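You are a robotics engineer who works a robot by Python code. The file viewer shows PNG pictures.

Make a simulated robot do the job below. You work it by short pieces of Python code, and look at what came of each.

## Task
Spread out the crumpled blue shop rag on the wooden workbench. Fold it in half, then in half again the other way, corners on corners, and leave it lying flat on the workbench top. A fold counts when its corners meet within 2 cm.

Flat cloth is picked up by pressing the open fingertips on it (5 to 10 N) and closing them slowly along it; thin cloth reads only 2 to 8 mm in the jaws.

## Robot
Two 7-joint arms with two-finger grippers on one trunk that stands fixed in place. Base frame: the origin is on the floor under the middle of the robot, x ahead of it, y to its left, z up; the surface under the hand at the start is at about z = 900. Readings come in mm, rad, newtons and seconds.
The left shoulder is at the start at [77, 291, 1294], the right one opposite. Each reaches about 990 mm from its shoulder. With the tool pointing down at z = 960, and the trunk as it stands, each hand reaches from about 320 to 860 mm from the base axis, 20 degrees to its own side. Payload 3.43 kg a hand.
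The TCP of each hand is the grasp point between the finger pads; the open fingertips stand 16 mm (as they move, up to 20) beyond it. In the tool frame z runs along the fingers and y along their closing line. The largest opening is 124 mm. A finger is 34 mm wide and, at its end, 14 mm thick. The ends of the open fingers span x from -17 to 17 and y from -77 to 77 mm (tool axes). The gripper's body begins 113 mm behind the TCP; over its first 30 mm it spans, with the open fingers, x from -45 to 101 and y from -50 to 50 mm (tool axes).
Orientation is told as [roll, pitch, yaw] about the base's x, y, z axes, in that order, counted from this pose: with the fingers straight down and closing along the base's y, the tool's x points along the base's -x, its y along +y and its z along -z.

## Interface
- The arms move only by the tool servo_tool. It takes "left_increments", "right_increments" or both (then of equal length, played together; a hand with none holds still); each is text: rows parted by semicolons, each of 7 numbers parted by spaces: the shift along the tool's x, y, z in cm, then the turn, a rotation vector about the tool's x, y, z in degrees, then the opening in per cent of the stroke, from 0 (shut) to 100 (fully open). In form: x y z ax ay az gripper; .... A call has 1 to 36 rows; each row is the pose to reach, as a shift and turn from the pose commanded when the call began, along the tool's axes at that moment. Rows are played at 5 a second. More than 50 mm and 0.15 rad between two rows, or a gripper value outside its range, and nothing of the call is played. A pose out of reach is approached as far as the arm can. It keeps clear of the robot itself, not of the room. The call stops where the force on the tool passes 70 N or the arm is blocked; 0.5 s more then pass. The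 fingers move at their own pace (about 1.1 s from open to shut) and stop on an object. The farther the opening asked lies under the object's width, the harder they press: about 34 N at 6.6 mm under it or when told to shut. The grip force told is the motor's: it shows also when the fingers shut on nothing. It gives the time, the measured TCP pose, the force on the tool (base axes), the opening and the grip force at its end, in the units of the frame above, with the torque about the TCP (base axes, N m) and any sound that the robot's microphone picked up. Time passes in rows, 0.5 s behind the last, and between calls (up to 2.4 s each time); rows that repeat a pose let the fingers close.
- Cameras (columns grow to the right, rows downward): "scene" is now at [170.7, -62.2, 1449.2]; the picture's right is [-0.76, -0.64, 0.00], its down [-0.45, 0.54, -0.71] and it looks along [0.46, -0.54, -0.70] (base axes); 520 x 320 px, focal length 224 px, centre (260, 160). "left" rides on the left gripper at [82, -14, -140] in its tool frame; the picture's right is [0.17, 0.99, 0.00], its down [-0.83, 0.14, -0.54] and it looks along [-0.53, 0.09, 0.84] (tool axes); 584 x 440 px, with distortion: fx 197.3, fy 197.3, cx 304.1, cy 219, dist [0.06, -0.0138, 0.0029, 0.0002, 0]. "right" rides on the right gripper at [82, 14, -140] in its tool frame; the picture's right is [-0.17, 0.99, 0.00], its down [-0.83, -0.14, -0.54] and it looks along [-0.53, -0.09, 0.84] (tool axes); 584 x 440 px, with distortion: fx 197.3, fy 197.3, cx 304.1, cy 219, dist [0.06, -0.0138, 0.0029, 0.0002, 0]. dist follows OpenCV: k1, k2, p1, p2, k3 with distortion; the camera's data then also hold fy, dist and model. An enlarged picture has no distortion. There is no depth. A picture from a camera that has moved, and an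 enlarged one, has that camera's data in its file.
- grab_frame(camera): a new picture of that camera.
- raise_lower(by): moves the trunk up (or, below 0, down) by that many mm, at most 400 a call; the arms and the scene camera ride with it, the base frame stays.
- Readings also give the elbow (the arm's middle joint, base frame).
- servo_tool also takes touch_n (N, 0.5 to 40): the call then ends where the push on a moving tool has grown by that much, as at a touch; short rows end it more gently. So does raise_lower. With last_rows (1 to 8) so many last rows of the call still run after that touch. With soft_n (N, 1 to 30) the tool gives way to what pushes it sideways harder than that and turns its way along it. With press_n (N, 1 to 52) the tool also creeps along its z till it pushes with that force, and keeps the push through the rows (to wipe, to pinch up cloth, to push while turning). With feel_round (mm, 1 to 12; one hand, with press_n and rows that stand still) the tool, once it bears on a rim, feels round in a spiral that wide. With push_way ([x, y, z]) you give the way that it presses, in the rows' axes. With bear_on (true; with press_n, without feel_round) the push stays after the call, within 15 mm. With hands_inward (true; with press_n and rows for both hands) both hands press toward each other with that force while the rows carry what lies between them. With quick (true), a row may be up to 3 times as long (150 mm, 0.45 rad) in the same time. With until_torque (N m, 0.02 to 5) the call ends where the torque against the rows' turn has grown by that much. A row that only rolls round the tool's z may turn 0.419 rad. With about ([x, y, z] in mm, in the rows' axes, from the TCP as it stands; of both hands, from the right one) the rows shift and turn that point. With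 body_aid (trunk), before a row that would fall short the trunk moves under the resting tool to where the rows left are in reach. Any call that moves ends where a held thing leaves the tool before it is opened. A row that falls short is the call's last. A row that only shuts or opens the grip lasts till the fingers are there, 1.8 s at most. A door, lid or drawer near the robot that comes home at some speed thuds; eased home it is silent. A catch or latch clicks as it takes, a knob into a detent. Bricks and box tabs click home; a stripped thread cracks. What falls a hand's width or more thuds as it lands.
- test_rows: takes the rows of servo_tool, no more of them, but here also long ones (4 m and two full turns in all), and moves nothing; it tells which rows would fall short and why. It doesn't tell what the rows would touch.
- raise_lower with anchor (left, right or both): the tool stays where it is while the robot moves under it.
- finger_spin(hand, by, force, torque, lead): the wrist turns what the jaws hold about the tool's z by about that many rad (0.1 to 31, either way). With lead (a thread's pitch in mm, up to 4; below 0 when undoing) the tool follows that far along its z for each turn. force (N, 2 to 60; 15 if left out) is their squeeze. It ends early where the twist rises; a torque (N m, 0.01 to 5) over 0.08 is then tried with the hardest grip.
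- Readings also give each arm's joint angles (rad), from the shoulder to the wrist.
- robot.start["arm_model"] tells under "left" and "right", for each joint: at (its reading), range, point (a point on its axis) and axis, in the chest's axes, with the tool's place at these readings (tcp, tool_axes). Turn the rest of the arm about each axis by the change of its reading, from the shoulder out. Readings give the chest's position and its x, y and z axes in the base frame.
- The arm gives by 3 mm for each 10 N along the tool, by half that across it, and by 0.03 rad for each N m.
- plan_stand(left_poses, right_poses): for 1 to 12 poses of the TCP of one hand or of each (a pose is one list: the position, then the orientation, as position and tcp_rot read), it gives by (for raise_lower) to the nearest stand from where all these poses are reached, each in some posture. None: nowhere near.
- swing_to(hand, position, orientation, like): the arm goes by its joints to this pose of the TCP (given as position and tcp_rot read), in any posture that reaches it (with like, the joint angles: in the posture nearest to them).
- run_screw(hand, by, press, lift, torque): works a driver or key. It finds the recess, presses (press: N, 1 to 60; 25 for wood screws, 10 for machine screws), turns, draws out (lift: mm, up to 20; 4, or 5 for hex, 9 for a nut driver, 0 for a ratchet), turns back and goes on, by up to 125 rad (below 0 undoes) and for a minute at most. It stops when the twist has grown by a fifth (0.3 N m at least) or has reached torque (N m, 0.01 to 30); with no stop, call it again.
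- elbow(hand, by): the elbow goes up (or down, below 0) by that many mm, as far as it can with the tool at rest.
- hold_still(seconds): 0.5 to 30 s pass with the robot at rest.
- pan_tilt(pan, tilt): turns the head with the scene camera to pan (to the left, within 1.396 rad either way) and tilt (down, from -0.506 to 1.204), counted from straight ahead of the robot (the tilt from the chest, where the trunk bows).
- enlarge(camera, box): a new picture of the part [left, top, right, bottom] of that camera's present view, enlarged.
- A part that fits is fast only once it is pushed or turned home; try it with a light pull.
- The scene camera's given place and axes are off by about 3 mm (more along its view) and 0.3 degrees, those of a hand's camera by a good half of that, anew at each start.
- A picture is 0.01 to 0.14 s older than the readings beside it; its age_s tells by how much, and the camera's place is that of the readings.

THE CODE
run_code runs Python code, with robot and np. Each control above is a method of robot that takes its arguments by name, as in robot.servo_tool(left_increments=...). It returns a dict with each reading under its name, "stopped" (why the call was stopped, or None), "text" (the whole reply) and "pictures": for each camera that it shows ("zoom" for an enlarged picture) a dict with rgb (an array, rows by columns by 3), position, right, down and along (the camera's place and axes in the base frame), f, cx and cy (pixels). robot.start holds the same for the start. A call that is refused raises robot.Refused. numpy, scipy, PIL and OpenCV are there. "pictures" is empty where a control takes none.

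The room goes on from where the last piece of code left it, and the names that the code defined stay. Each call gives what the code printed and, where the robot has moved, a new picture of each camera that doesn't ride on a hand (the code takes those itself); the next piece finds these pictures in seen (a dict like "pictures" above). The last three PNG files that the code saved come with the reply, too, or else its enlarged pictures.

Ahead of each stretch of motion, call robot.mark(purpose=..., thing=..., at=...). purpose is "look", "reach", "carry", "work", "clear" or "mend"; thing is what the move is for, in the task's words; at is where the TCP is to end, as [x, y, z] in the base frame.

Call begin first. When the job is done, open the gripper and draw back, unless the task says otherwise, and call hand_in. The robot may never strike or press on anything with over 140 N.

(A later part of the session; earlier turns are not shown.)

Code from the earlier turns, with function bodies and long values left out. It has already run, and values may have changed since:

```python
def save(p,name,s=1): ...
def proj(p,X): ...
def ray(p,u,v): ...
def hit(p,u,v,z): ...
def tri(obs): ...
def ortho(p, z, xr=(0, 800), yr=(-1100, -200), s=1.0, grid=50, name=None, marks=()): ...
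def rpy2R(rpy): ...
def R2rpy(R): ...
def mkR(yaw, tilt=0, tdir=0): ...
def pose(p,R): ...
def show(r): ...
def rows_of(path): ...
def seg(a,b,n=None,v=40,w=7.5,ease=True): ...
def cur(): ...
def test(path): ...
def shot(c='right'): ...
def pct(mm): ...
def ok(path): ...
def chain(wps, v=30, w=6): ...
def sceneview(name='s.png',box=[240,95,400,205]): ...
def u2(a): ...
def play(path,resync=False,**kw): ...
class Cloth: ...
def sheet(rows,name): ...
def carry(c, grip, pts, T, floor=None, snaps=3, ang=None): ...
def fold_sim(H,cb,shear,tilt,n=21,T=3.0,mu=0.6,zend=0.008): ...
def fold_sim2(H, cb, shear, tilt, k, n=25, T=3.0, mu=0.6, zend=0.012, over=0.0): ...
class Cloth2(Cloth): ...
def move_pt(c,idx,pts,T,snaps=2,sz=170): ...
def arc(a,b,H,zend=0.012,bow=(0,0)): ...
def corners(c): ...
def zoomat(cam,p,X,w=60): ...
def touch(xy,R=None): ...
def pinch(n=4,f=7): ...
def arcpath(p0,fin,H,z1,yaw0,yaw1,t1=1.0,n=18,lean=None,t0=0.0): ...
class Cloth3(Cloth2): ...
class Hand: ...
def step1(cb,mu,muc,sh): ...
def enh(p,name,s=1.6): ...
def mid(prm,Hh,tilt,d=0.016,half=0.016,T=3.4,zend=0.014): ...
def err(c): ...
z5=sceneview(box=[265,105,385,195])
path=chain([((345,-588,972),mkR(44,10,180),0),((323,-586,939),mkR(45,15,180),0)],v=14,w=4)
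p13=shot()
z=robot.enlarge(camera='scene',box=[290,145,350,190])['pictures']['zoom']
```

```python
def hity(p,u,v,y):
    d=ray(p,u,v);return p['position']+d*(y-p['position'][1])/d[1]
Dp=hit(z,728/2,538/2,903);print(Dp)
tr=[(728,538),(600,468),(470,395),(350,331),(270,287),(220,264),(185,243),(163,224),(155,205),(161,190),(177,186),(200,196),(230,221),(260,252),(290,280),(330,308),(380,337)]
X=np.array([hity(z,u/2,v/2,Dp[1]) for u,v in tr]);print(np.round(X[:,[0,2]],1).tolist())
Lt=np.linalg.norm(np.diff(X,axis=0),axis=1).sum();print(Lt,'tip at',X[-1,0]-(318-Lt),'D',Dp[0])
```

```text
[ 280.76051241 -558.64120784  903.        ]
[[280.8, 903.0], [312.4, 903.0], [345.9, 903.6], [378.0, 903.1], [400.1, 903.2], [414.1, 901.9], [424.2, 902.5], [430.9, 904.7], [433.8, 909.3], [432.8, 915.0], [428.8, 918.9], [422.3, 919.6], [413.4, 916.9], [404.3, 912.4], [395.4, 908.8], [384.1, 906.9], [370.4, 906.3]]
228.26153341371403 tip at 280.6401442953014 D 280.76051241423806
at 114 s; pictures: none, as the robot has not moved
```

```python
p,R,g=cur()
robot.mark(purpose='clear',thing='corner of the blue shop rag',at=[p[0],p[1],p[2]+12])
r=play([(p+[0,0,1],R,pct(25)),(p+[-2,2,5],R,pct(52)),(p+[-5,5,12],R,pct(56))])
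p13=shot();save(p13,'r.png',2)
z=robot.enlarge(camera='scene',box=[290,145,350,190])['pictures']['zoom'];save(z,'z2.png',2)
```

```text
t 115.3 pos [318.8, -581.4, 950.3] rot [10.7 10.4 45.8] F [0.3, 0.1, 0.4] open 55.8 grip 0.0 stopped None
  q [0.003, 2.004, -0.037, 2.014, -1.145, 0.271, 1.328] elbow [177.0, -641.8, 1427.6] chest [59.4, 0.4, 1305.8]
   ["right joints allow a turn about the tool's z of: [1.571, -4.538]"]
at 116 s; pictures: scene, r.png, z2.png
```

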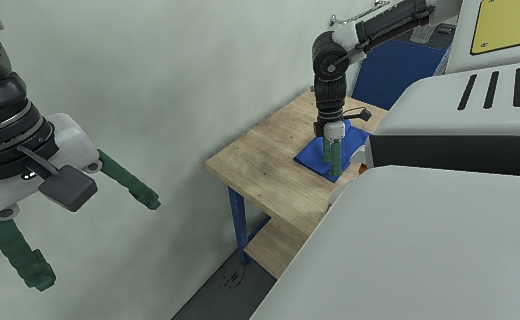

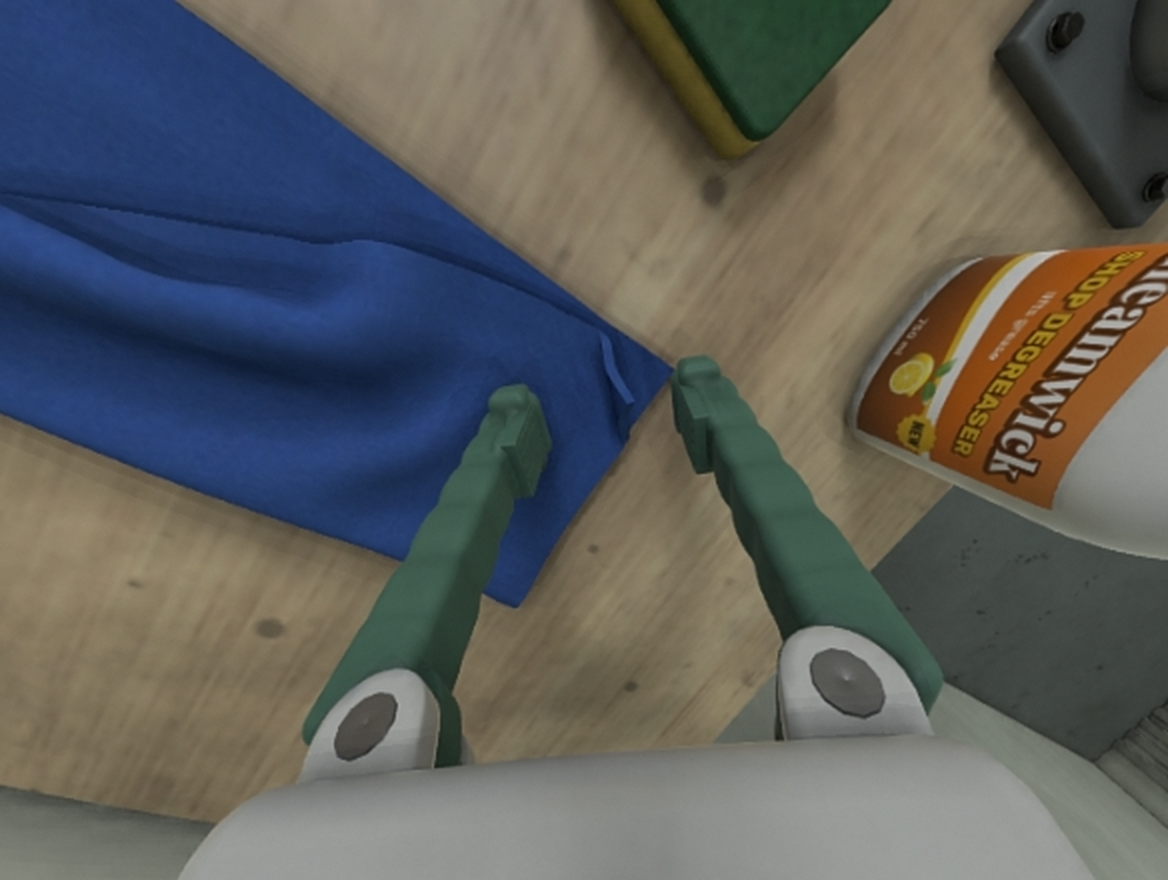

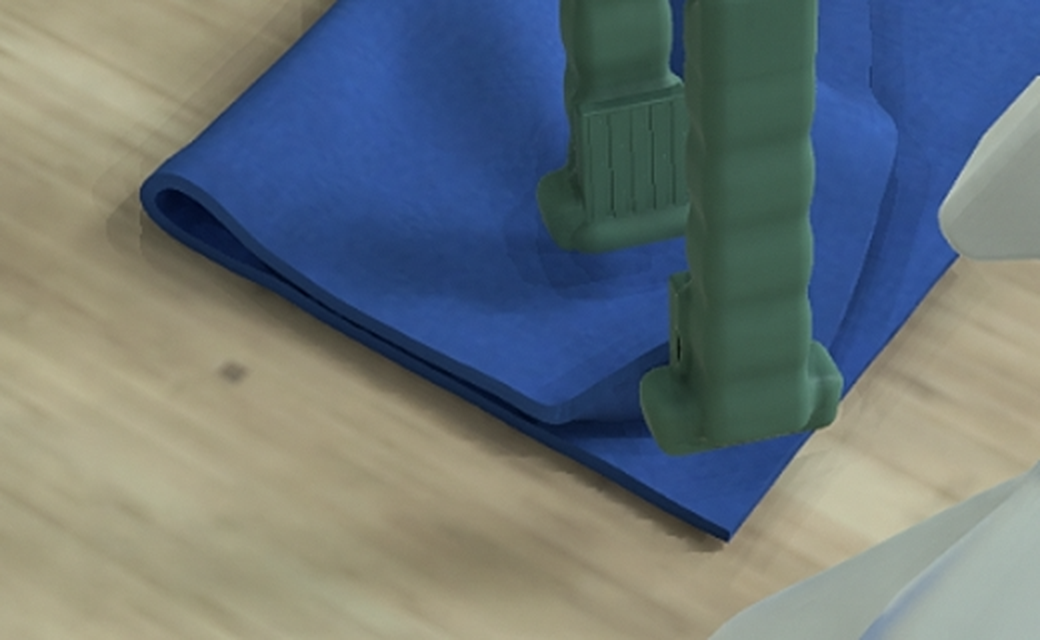

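```python
z=robot.enlarge(camera='right',box=[270,150,370,240])['pictures']['zoom'];save(z,'z.png',2)
zs=robot.enlarge(camera='scene',box=[310,155,350,185])['pictures']['zoom'];save(zs,'z2.png',2)
```

```text
at 116 s; pictures: z.png, z2.png
```

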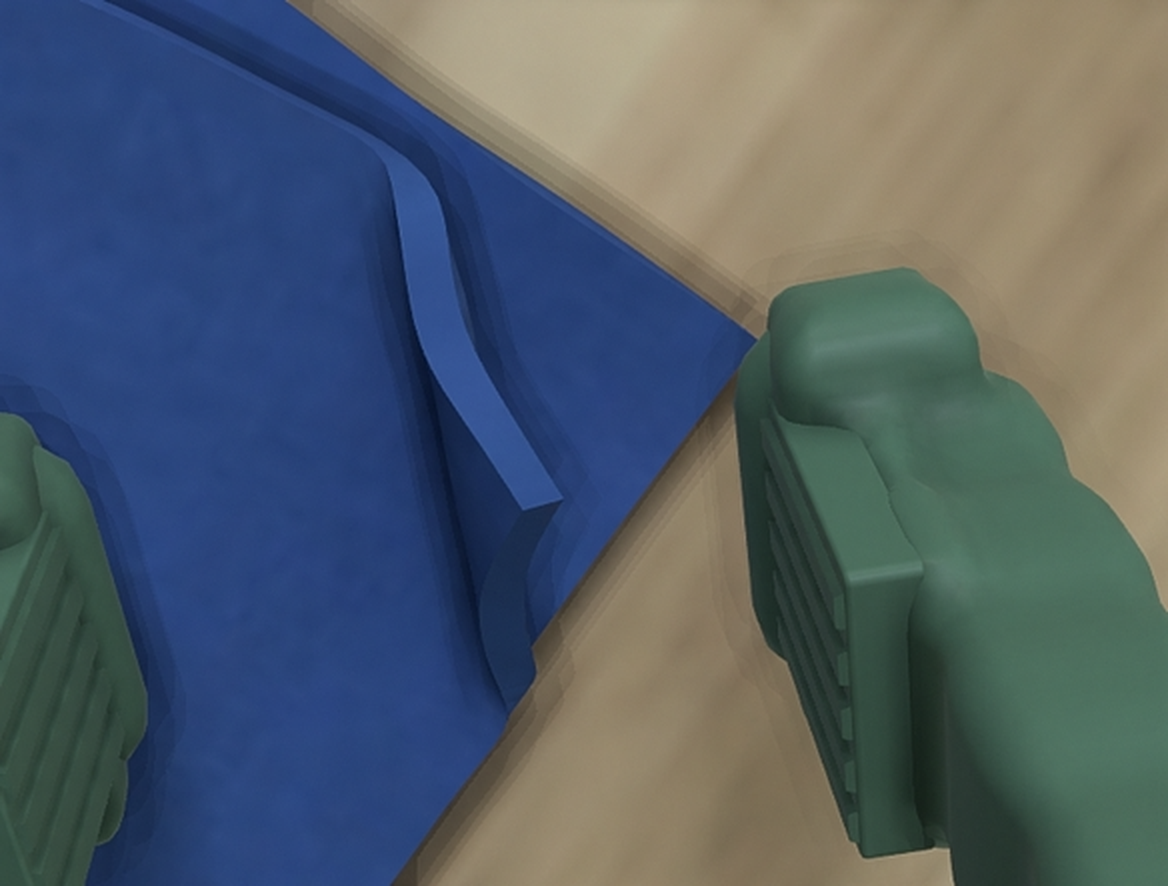

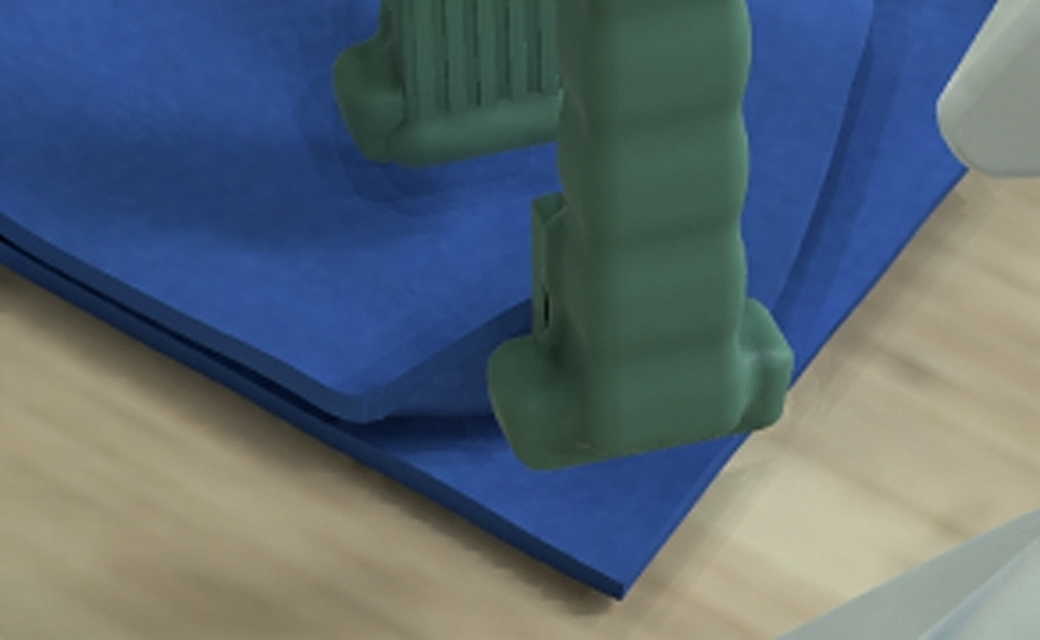

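```python
c1=hit(z,395/2,165/2,906);c2=hit(z,515/2,715/2,906);print(c1,c2,hit(z,757/2,340/2,904))
cc=(c1+c2)[:2]/2;print(cc,np.degrees(np.arctan2(*(c2-c1)[1::-1])))
Ru=mkR(45);o=u2(135);op=50
a=cc+o*(op/2+7-18);b=cc+o*(op/2+7+5)
path=chain([((a[0],a[1],936),mkR(45,4,180),pct(op)),((b[0],b[1],930.5),Ru,pct(op))],v=9,w=4)
t=test(path)
robot.mark(purpose='work',thing='smooth the upturned corner of the blue shop rag flat',at=[b[0],b[1],925])
r=play(path)
z1=robot.enlarge(camera='right',box=[220,140,370,250])['pictures']['zoom'];save(z1,'z.png',2)
zs=robot.enlarge(camera='scene',box=[305,150,355,188])['pictures']['zoom'];save(zs,'z2.png',2)
```

```text
[ 288.71055741 -598.55353771  906.        ] [ 330.18652743 -554.51912551  906.        ] [ 282.35393111 -555.9214196   904.        ]
[ 309.44854242 -576.53633161] 46.71375939603151
TEST every row is in reach
t 117.7 pos [282.5, -550.0, 929.2] rot [ 0.2  0.2 44.9] F [-0.7, -1.1, -0.3] open 50.1 grip 0.1 stopped None
  q [0.529, 1.969, -0.625, 2.316, -0.894, -0.051, 1.375] elbow [96.3, -653.6, 1428.5] chest [58.8, 0.5, 1304.4]
   ["right joints allow a turn about the tool's z of: [1.571, -4.363]"]
at 118 s; pictures: scene, z.png, z2.png
```

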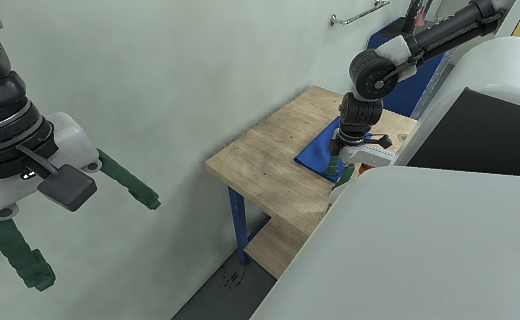

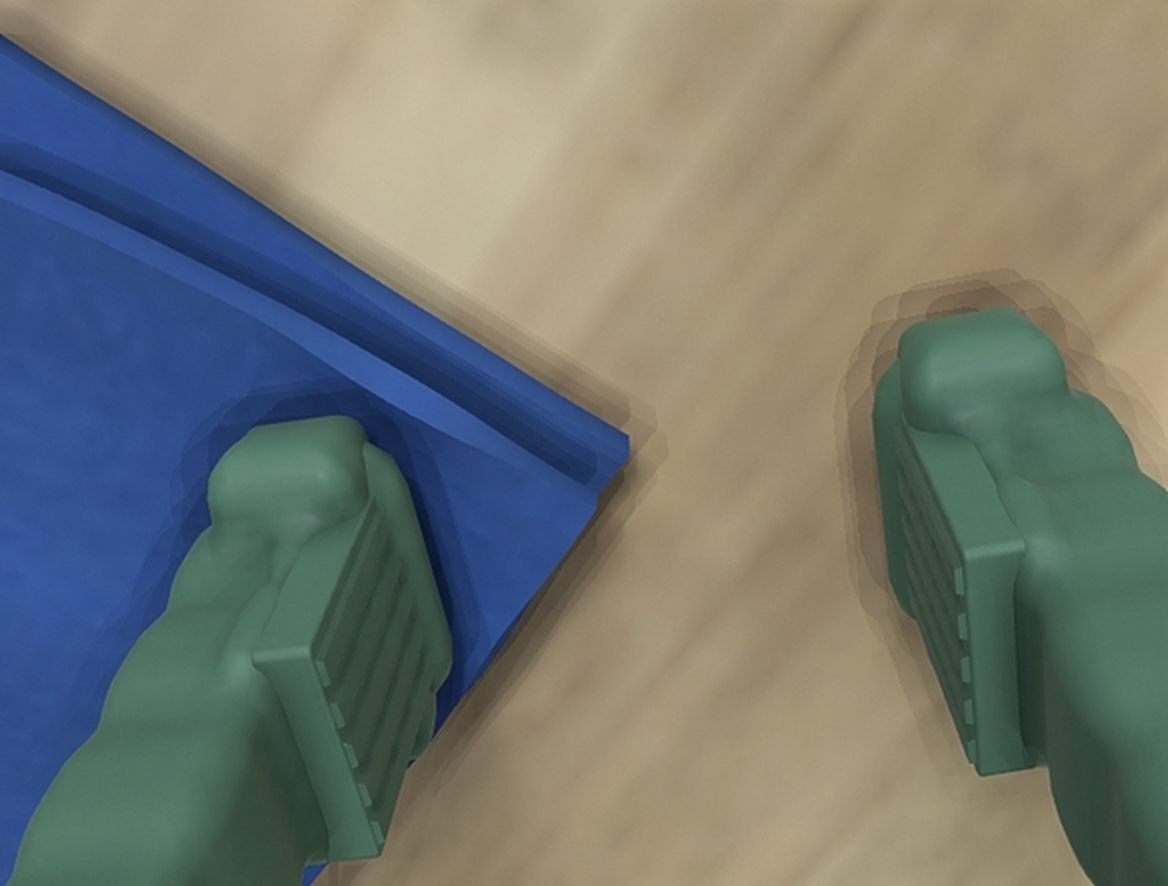

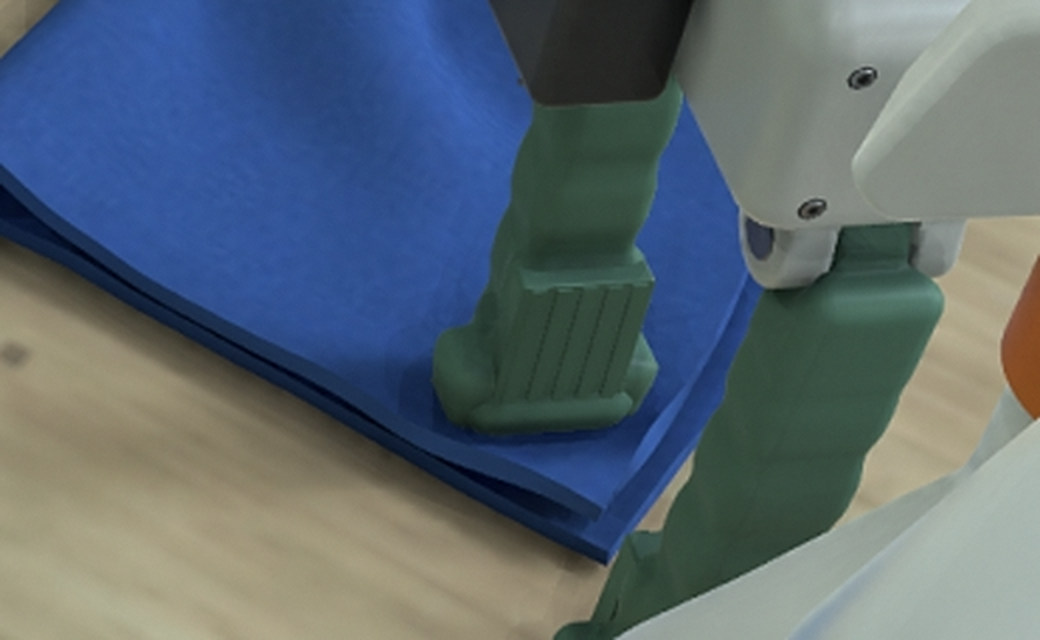

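```python
p,R,g=cur()
r=play([(p,R,g)]*14,press_n=6,resync=True)
p,R,g=cur()
robot.mark(purpose='reach',thing='far end of the upper layer of the blue shop rag',at=[380,-800,1030])
path=chain([(p+[2,-2,30],R,g),((330,-660,1020),mkR(62),pct(55)),((380,-800,1040),mkR(90),pct(60))],v=36,w=7)
test(path);r=play(path)
p15=shot();save(p15,'r.png',2)
zs=robot.enlarge(camera='scene',box=[280,105,390,190])['pictures']['zoom'];save(zs,'z2.png',2)
ortho(p15,905,name='o1.png',xr=(230,500),yr=(-950,-520),s=2.4,grid=50)
```

```text
t 120.6 pos [282.4, -550.6, 925.5] rot [-0.2  0.2 44.9] F [-0.8, 0.5, 5.1] open 50.2 grip 0.0 stopped None
  q [0.524, 1.958, -0.628, 2.313, -0.892, -0.068, 1.374] elbow [96.8, -655.3, 1424.8] chest [58.4, 1.0, 1304.4]
   ["right joints allow a turn about the tool's z of: [1.571, -4.363]"]
TEST every row is in reach
t 123.7 pos [380.1, -799.8, 1039.2] rot [-0.1 -0.1 90. ] F [0.1, 0.2, 0.5] open 60.3 grip 0.1 stopped None
  q [0.147, 2.162, -0.471, 1.405, -0.785, 0.679, 0.077] elbow [167.1, -619.5, 1477.4] chest [59.0, 0.4, 1304.4]
   ["right joints allow a turn about the tool's z of: [3.142, -4.014]"]
at 124 s; pictures: scene, r.png, z2.png, o1.png
```

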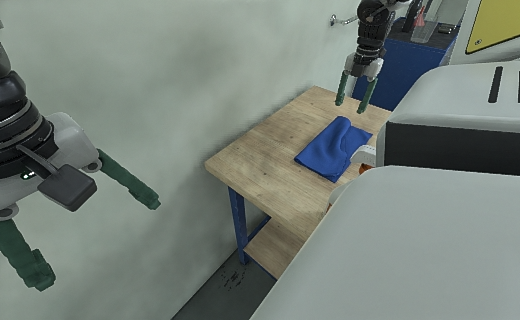

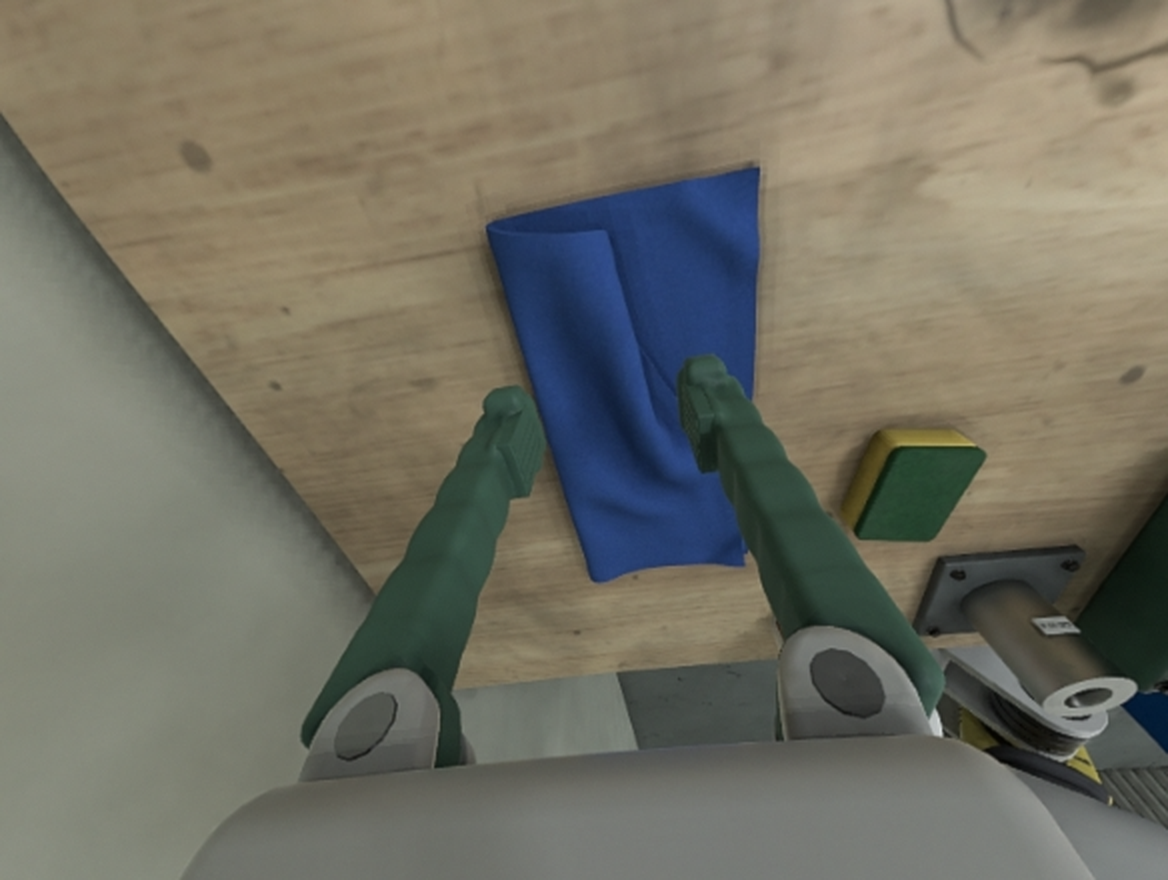

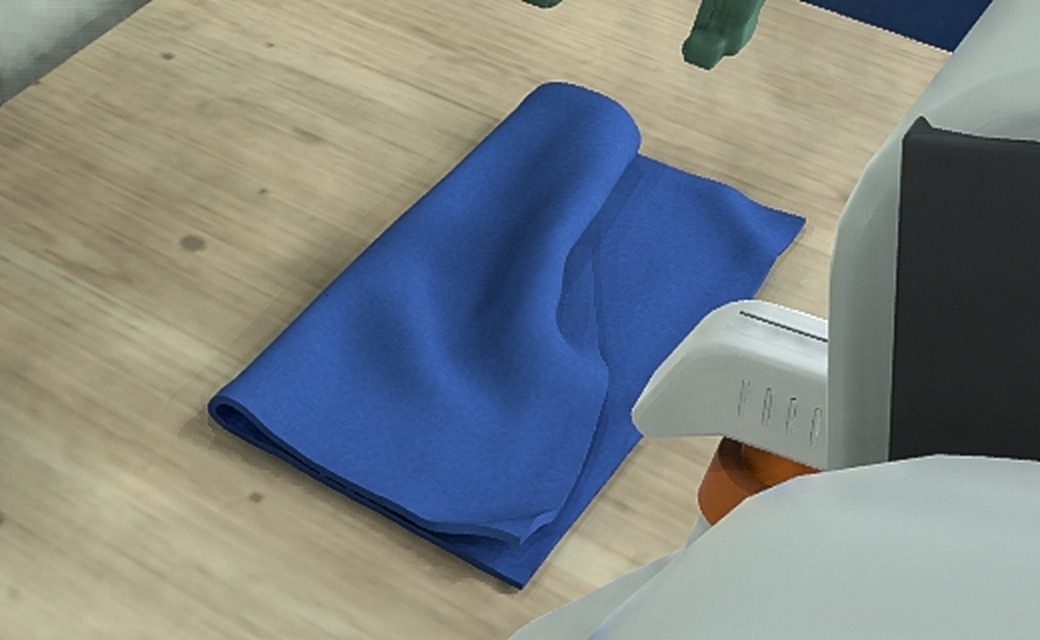

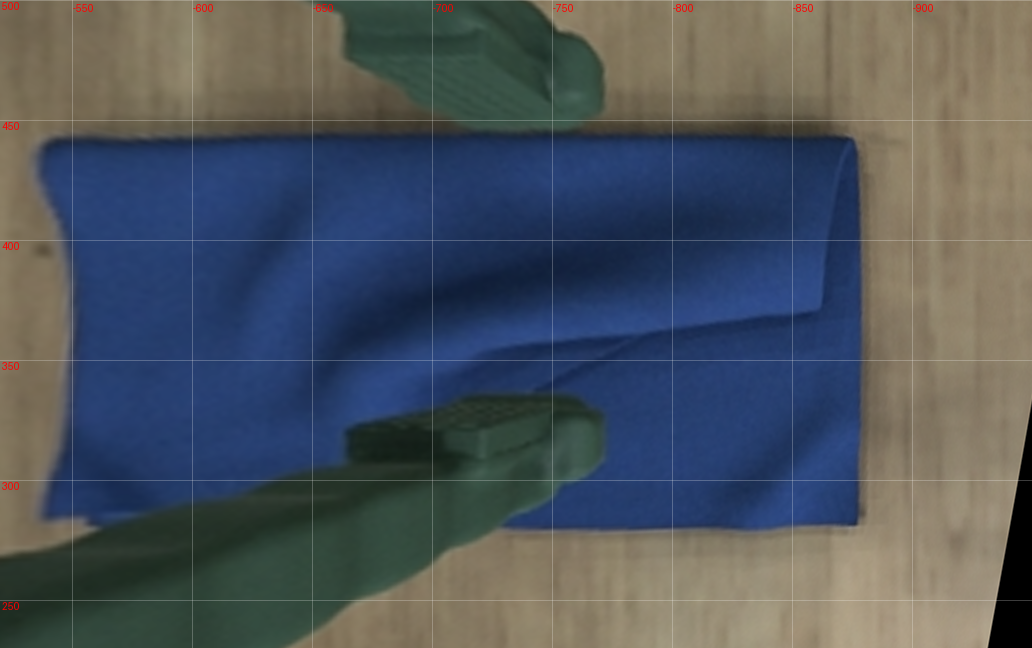

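```python
z=robot.enlarge(camera='right',box=[235,85,335,165])['pictures']['zoom'];enh(z,'z.png',2)
print(tri([(p15,607/2,232/2),(zs,640/2,135/2)]))
print(tri([(p15,545/2,234/2),(zs,590/2,90/2)]))
print(tri([(p15,760/2,167/2),(zs,806/2,219/2)]))
print(tri([(p15,744/2,566/2),(zs,521/2,541/2)]))
```

```text
(array([ 369.77115125, -862.0244319 ,  925.3655842 ]), [array([0., 0.]), array([-0.1,  0. ])])
(array([ 403.29551335, -867.47037705,  936.08692359]), [array([-0.3,  0.1]), array([0.3, 0.2])])
(array([ 280.16160897, -876.81009754,  905.61069027]), [array([ 0.4, -0.2]), array([-0.5,  0. ])])
(array([ 287.87477874, -561.3823319 ,  924.14647458]), [array([ 0.6, -0.1]), array([-1.5, -0.5])])
at 124 s; pictures: z.png
```

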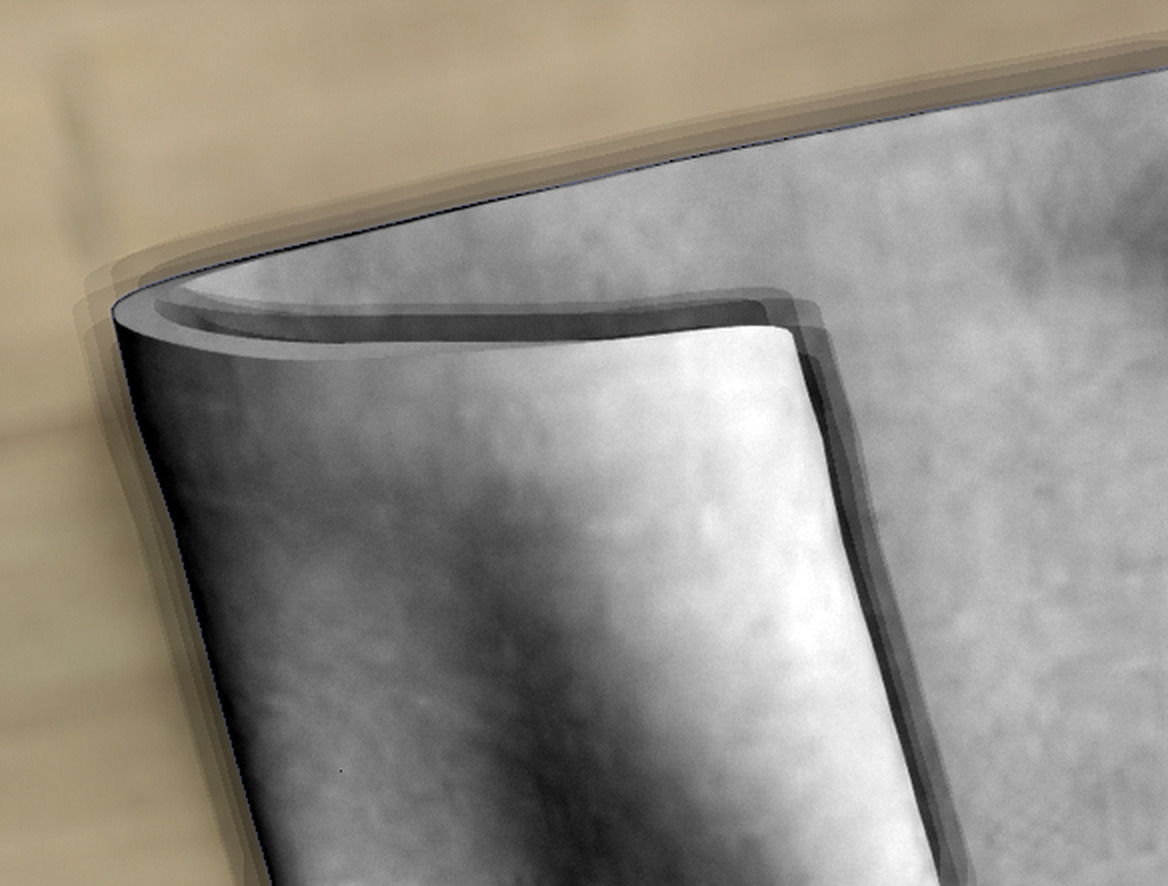

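```python
Rg=mkR(96,6,6)
robot.mark(purpose='reach',thing='rolled far end of the upper layer of the blue shop rag',at=[361,-845,930])
path=chain([((362,-843,985),Rg,pct(38)),((361,-845,962),Rg,pct(36))],v=28)
r=play(path)
p16=shot();save(p16,'r.png',2)
z=robot.enlarge(camera='right',box=[200,120,380,256])['pictures']['zoom'];save(z,'z.png',2)
ortho(p16,922,name='o1.png',xr=(260,470),yr=(-920,-720),s=4,grid=20)
```

```text
t 125.0 pos [361.9, -845.9, 961.1] rot [-6.2  0.  96.2] F [0.0, 0.1, 0.0] open 35.9 grip 0.1 stopped None
  q [0.138, 1.979, -0.548, 1.283, -0.625, 0.618, -0.101] elbow [148.3, -651.7, 1414.8] chest [58.7, 0.8, 1304.5]
   ["right joints allow a turn about the tool's z of: [3.491, -4.189]"]
at 125 s; pictures: scene, r.png, z.png, o1.png
```

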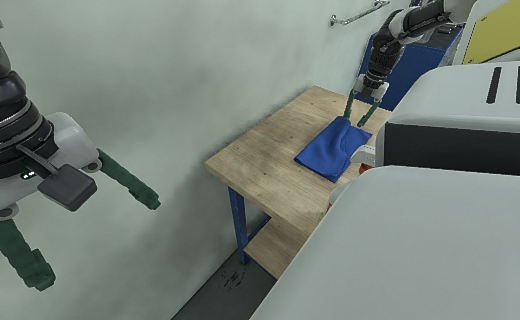

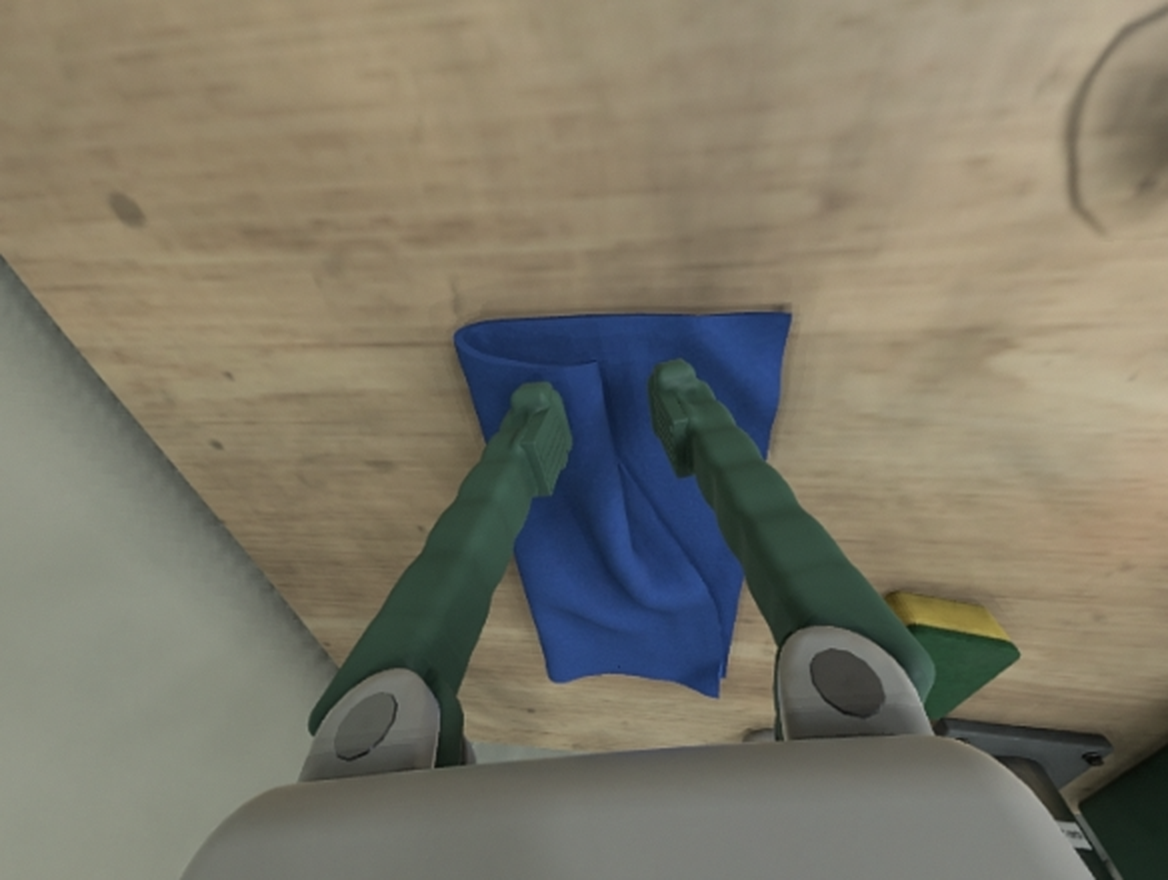

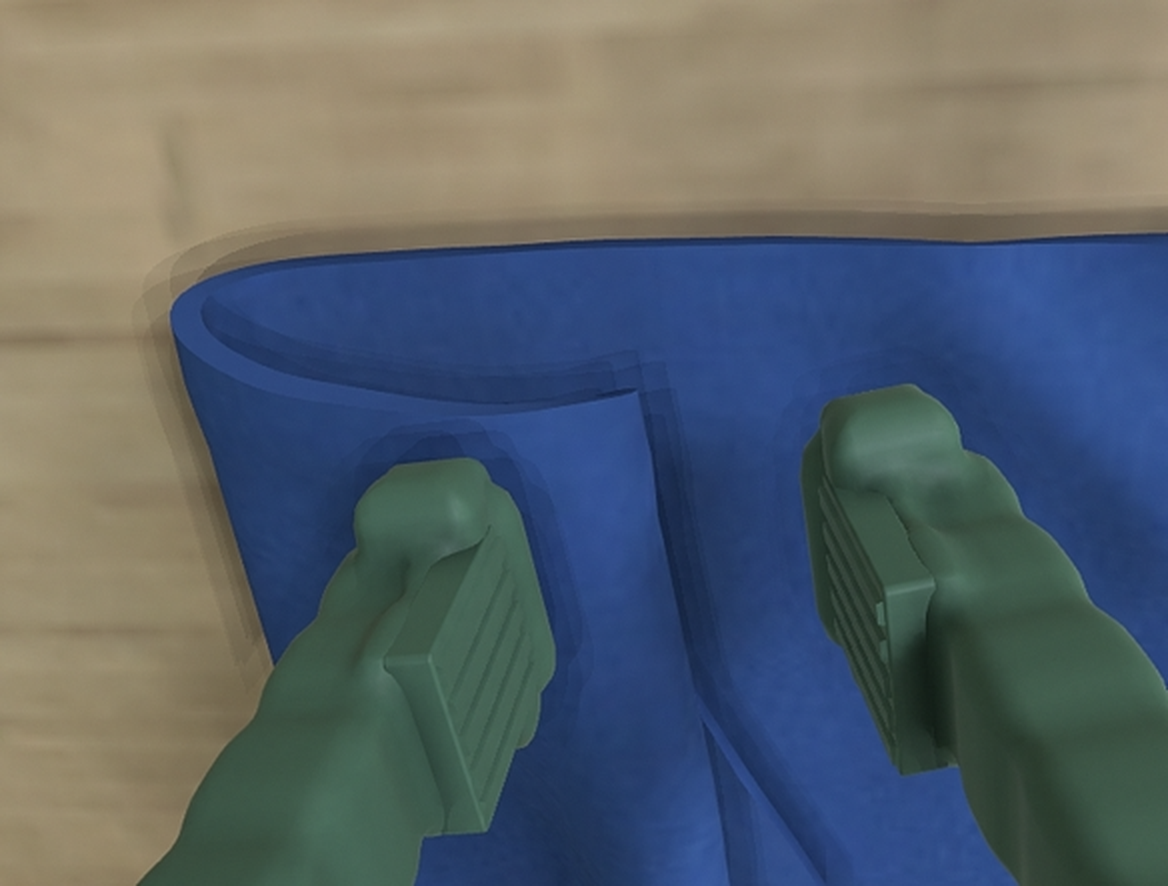

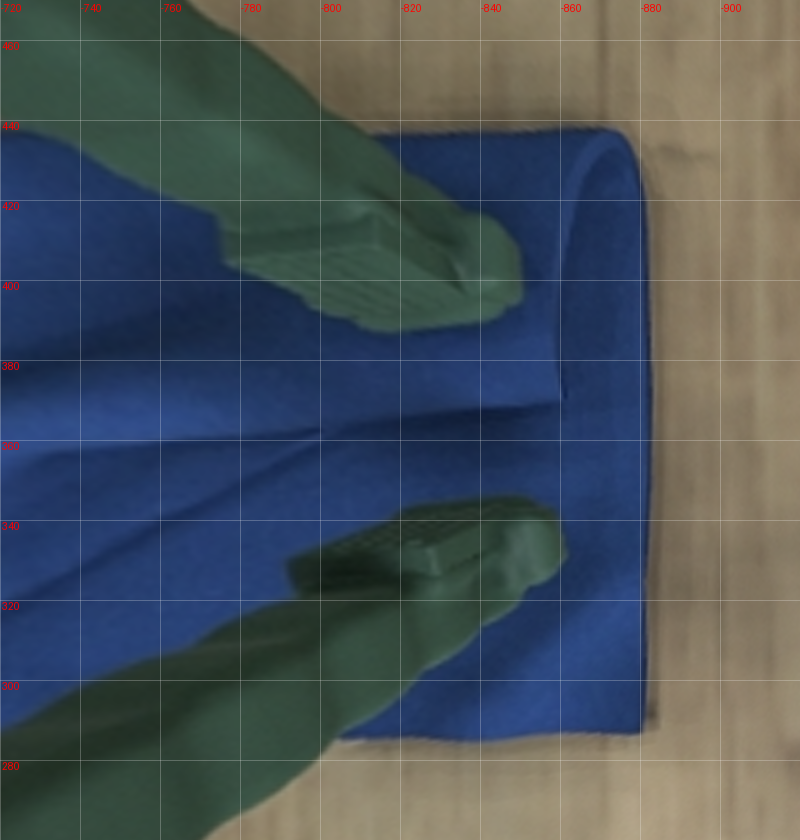

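```python
p,R,g=cur()
path=seg(cur(),((359,-845,926),R,g),n=7,ease=False)
r=play(path,touch_n=2)
z=robot.enlarge(camera='right',box=[200,120,380,256])['pictures']['zoom'];save(z,'z.png',2)
zs=robot.enlarge(camera='scene',box=[325,110,385,155])['pictures']['zoom'];save(zs,'z2.png',2)
```

```text
t 127.2 pos [358.7, -846.0, 928.9] rot [-6.3  0.  96.2] F [-0.4, 0.4, 2.1] open 35.9 grip 0.2 stopped stopped in row 7 (right hand): the force on the tool changed by as much as was asked; the commanded pose now lies on the row's line, as far along as the tool got
  q [0.072, 1.929, -0.499, 1.267, -0.602, 0.578, -0.103] elbow [148.0, -656.8, 1393.2] chest [58.6, 0.8, 1304.4]
   ["right joints allow a turn about the tool's z of: [3.665, -4.189]", "stopped in row 7 (right hand): the force on the tool changed by as much as was asked; the commanded pose now lies on the row's line, as far along as the tool got"]
at 127 s; pictures: scene, z.png, z2.png
```

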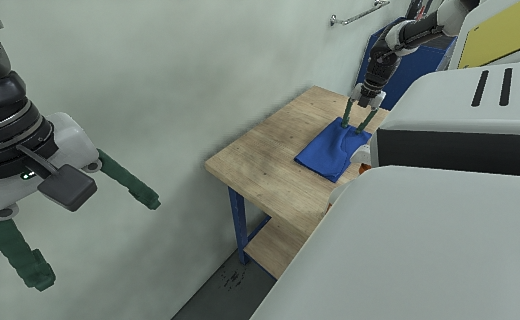

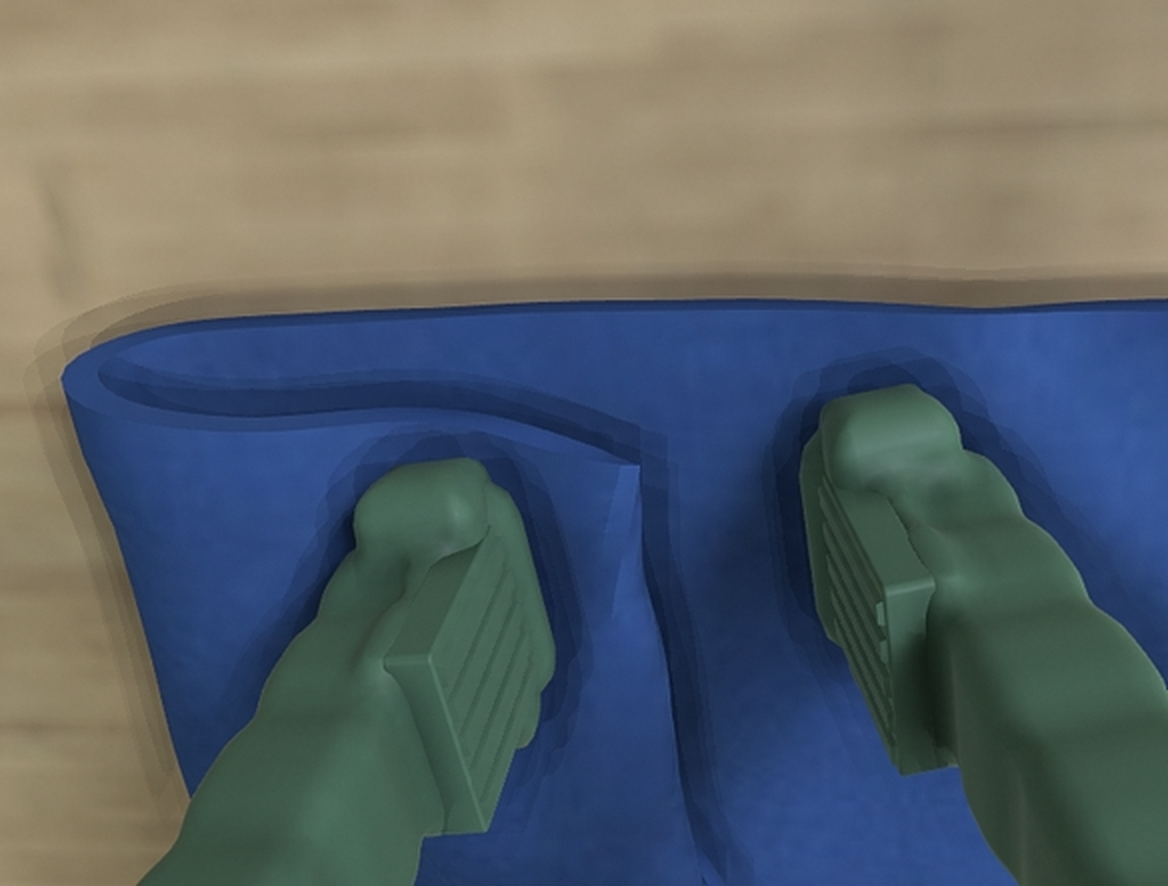

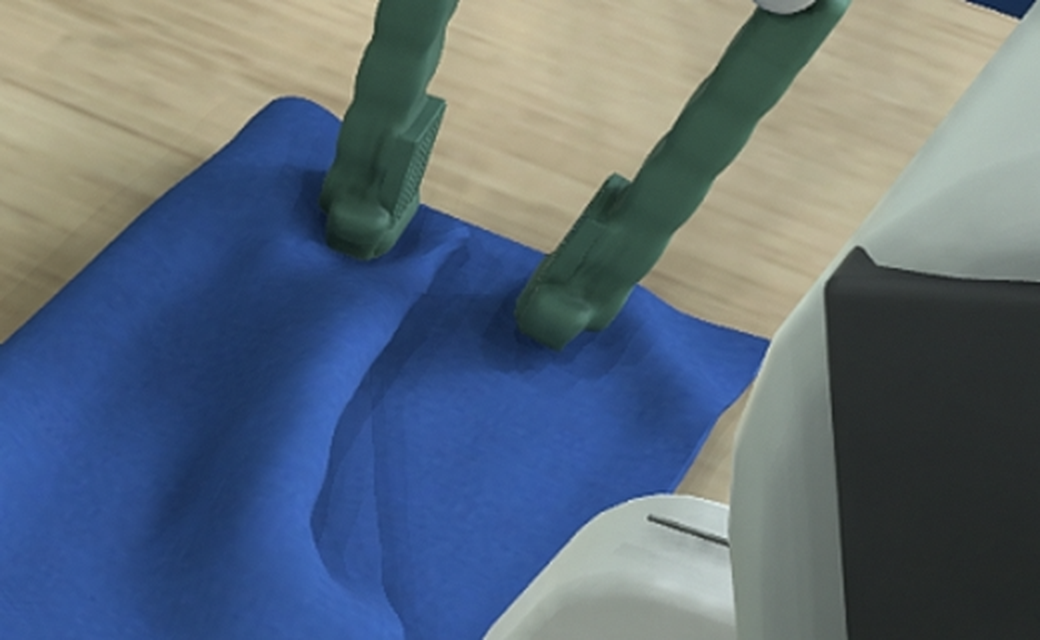

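```python
p,R,g=cur();d=np.r_[u2(6),0]
path=[(p+d*2*(i+1)+[0,0,0.12*(i+1)],R,pct(36-4*(i+1))) for i in range(8)]
path+=[(path[-1][0],R,0)]
r=play(path)
z=robot.enlarge(camera='right',box=[200,120,380,256])['pictures']['zoom'];save(z,'z.png',2)
zs=robot.enlarge(camera='scene',box=[325,110,385,155])['pictures']['zoom'];save(zs,'z2.png',2)
```

```text
t 129.8 pos [375.6, -841.5, 930.0] rot [-6.1 -0.1 96.1] F [-0.1, -0.4, 0.3] open 2.0 grip 33.9 stopped None
  q [-0.019, 1.939, -0.408, 1.241, -0.611, 0.592, -0.086] elbow [164.5, -654.8, 1392.4] chest [58.7, 0.7, 1304.4]
   ["right joints allow a turn about the tool's z of: [3.491, -4.363]"]
at 132 s; pictures: scene, z.png, z2.png
```

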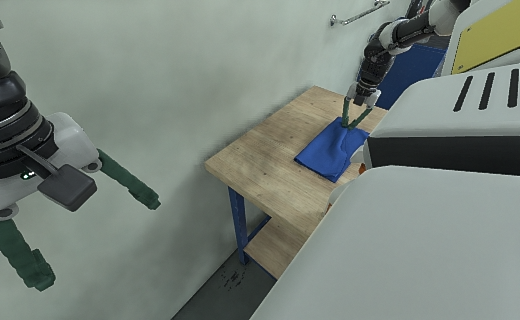

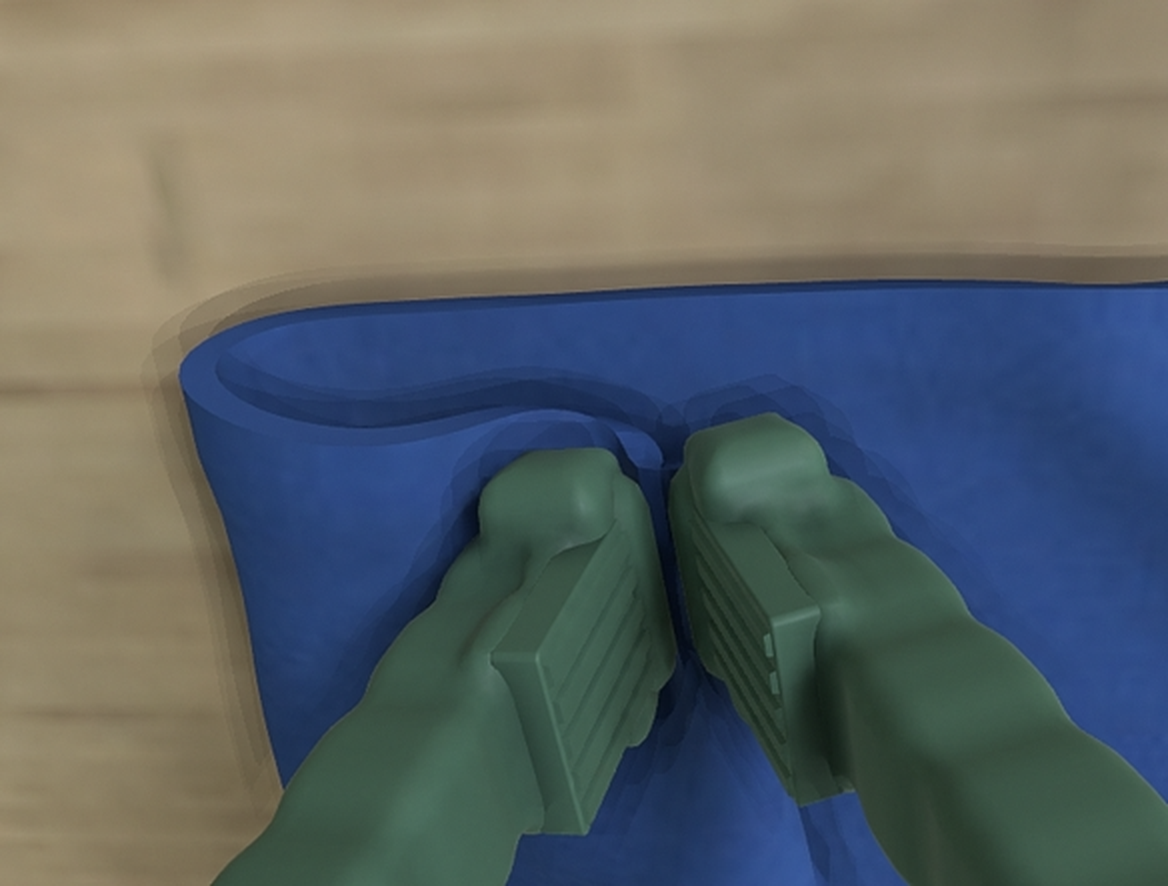

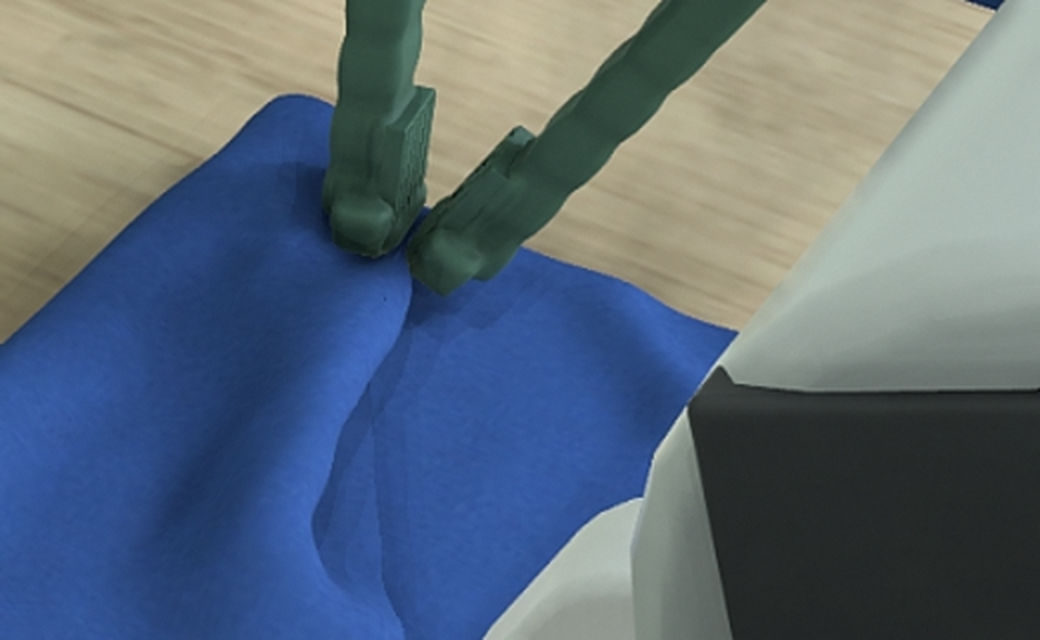

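```python
p,R,g=cur()
robot.mark(purpose='work',thing='first fold of the blue shop rag: lift the tucked far corner free',at=[368,-848,978])
path=chain([((376,-844,950),mkR(95,2,6),0),((368,-848,978),mkR(94,12,186),0)],v=12,w=4)
r=play(path)
p17=shot();save(p17,'r.png',2)
z=robot.enlarge(camera='right',box=[200,120,380,256])['pictures']['zoom'];save(z,'z.png',2)
zs=robot.enlarge(camera='scene',box=[315,100,385,155])['pictures']['zoom'];save(zs,'z2.png',2)
```

```text
t 133.4 pos [367.4, -848.6, 977.1] rot [12.   0.6 93.9] F [-0.5, 0.0, -0.3] open 2.0 grip 33.4 stopped None
  q [-0.389, 2.183, -0.307, 1.077, -0.74, 0.855, -0.024] elbow [262.7, -612.8, 1410.7] chest [59.9, 0.3, 1304.1]
   ["right joints allow a turn about the tool's z of: [3.491, -4.538]"]
at 137 s; pictures: scene, r.png, z.png, z2.png
```

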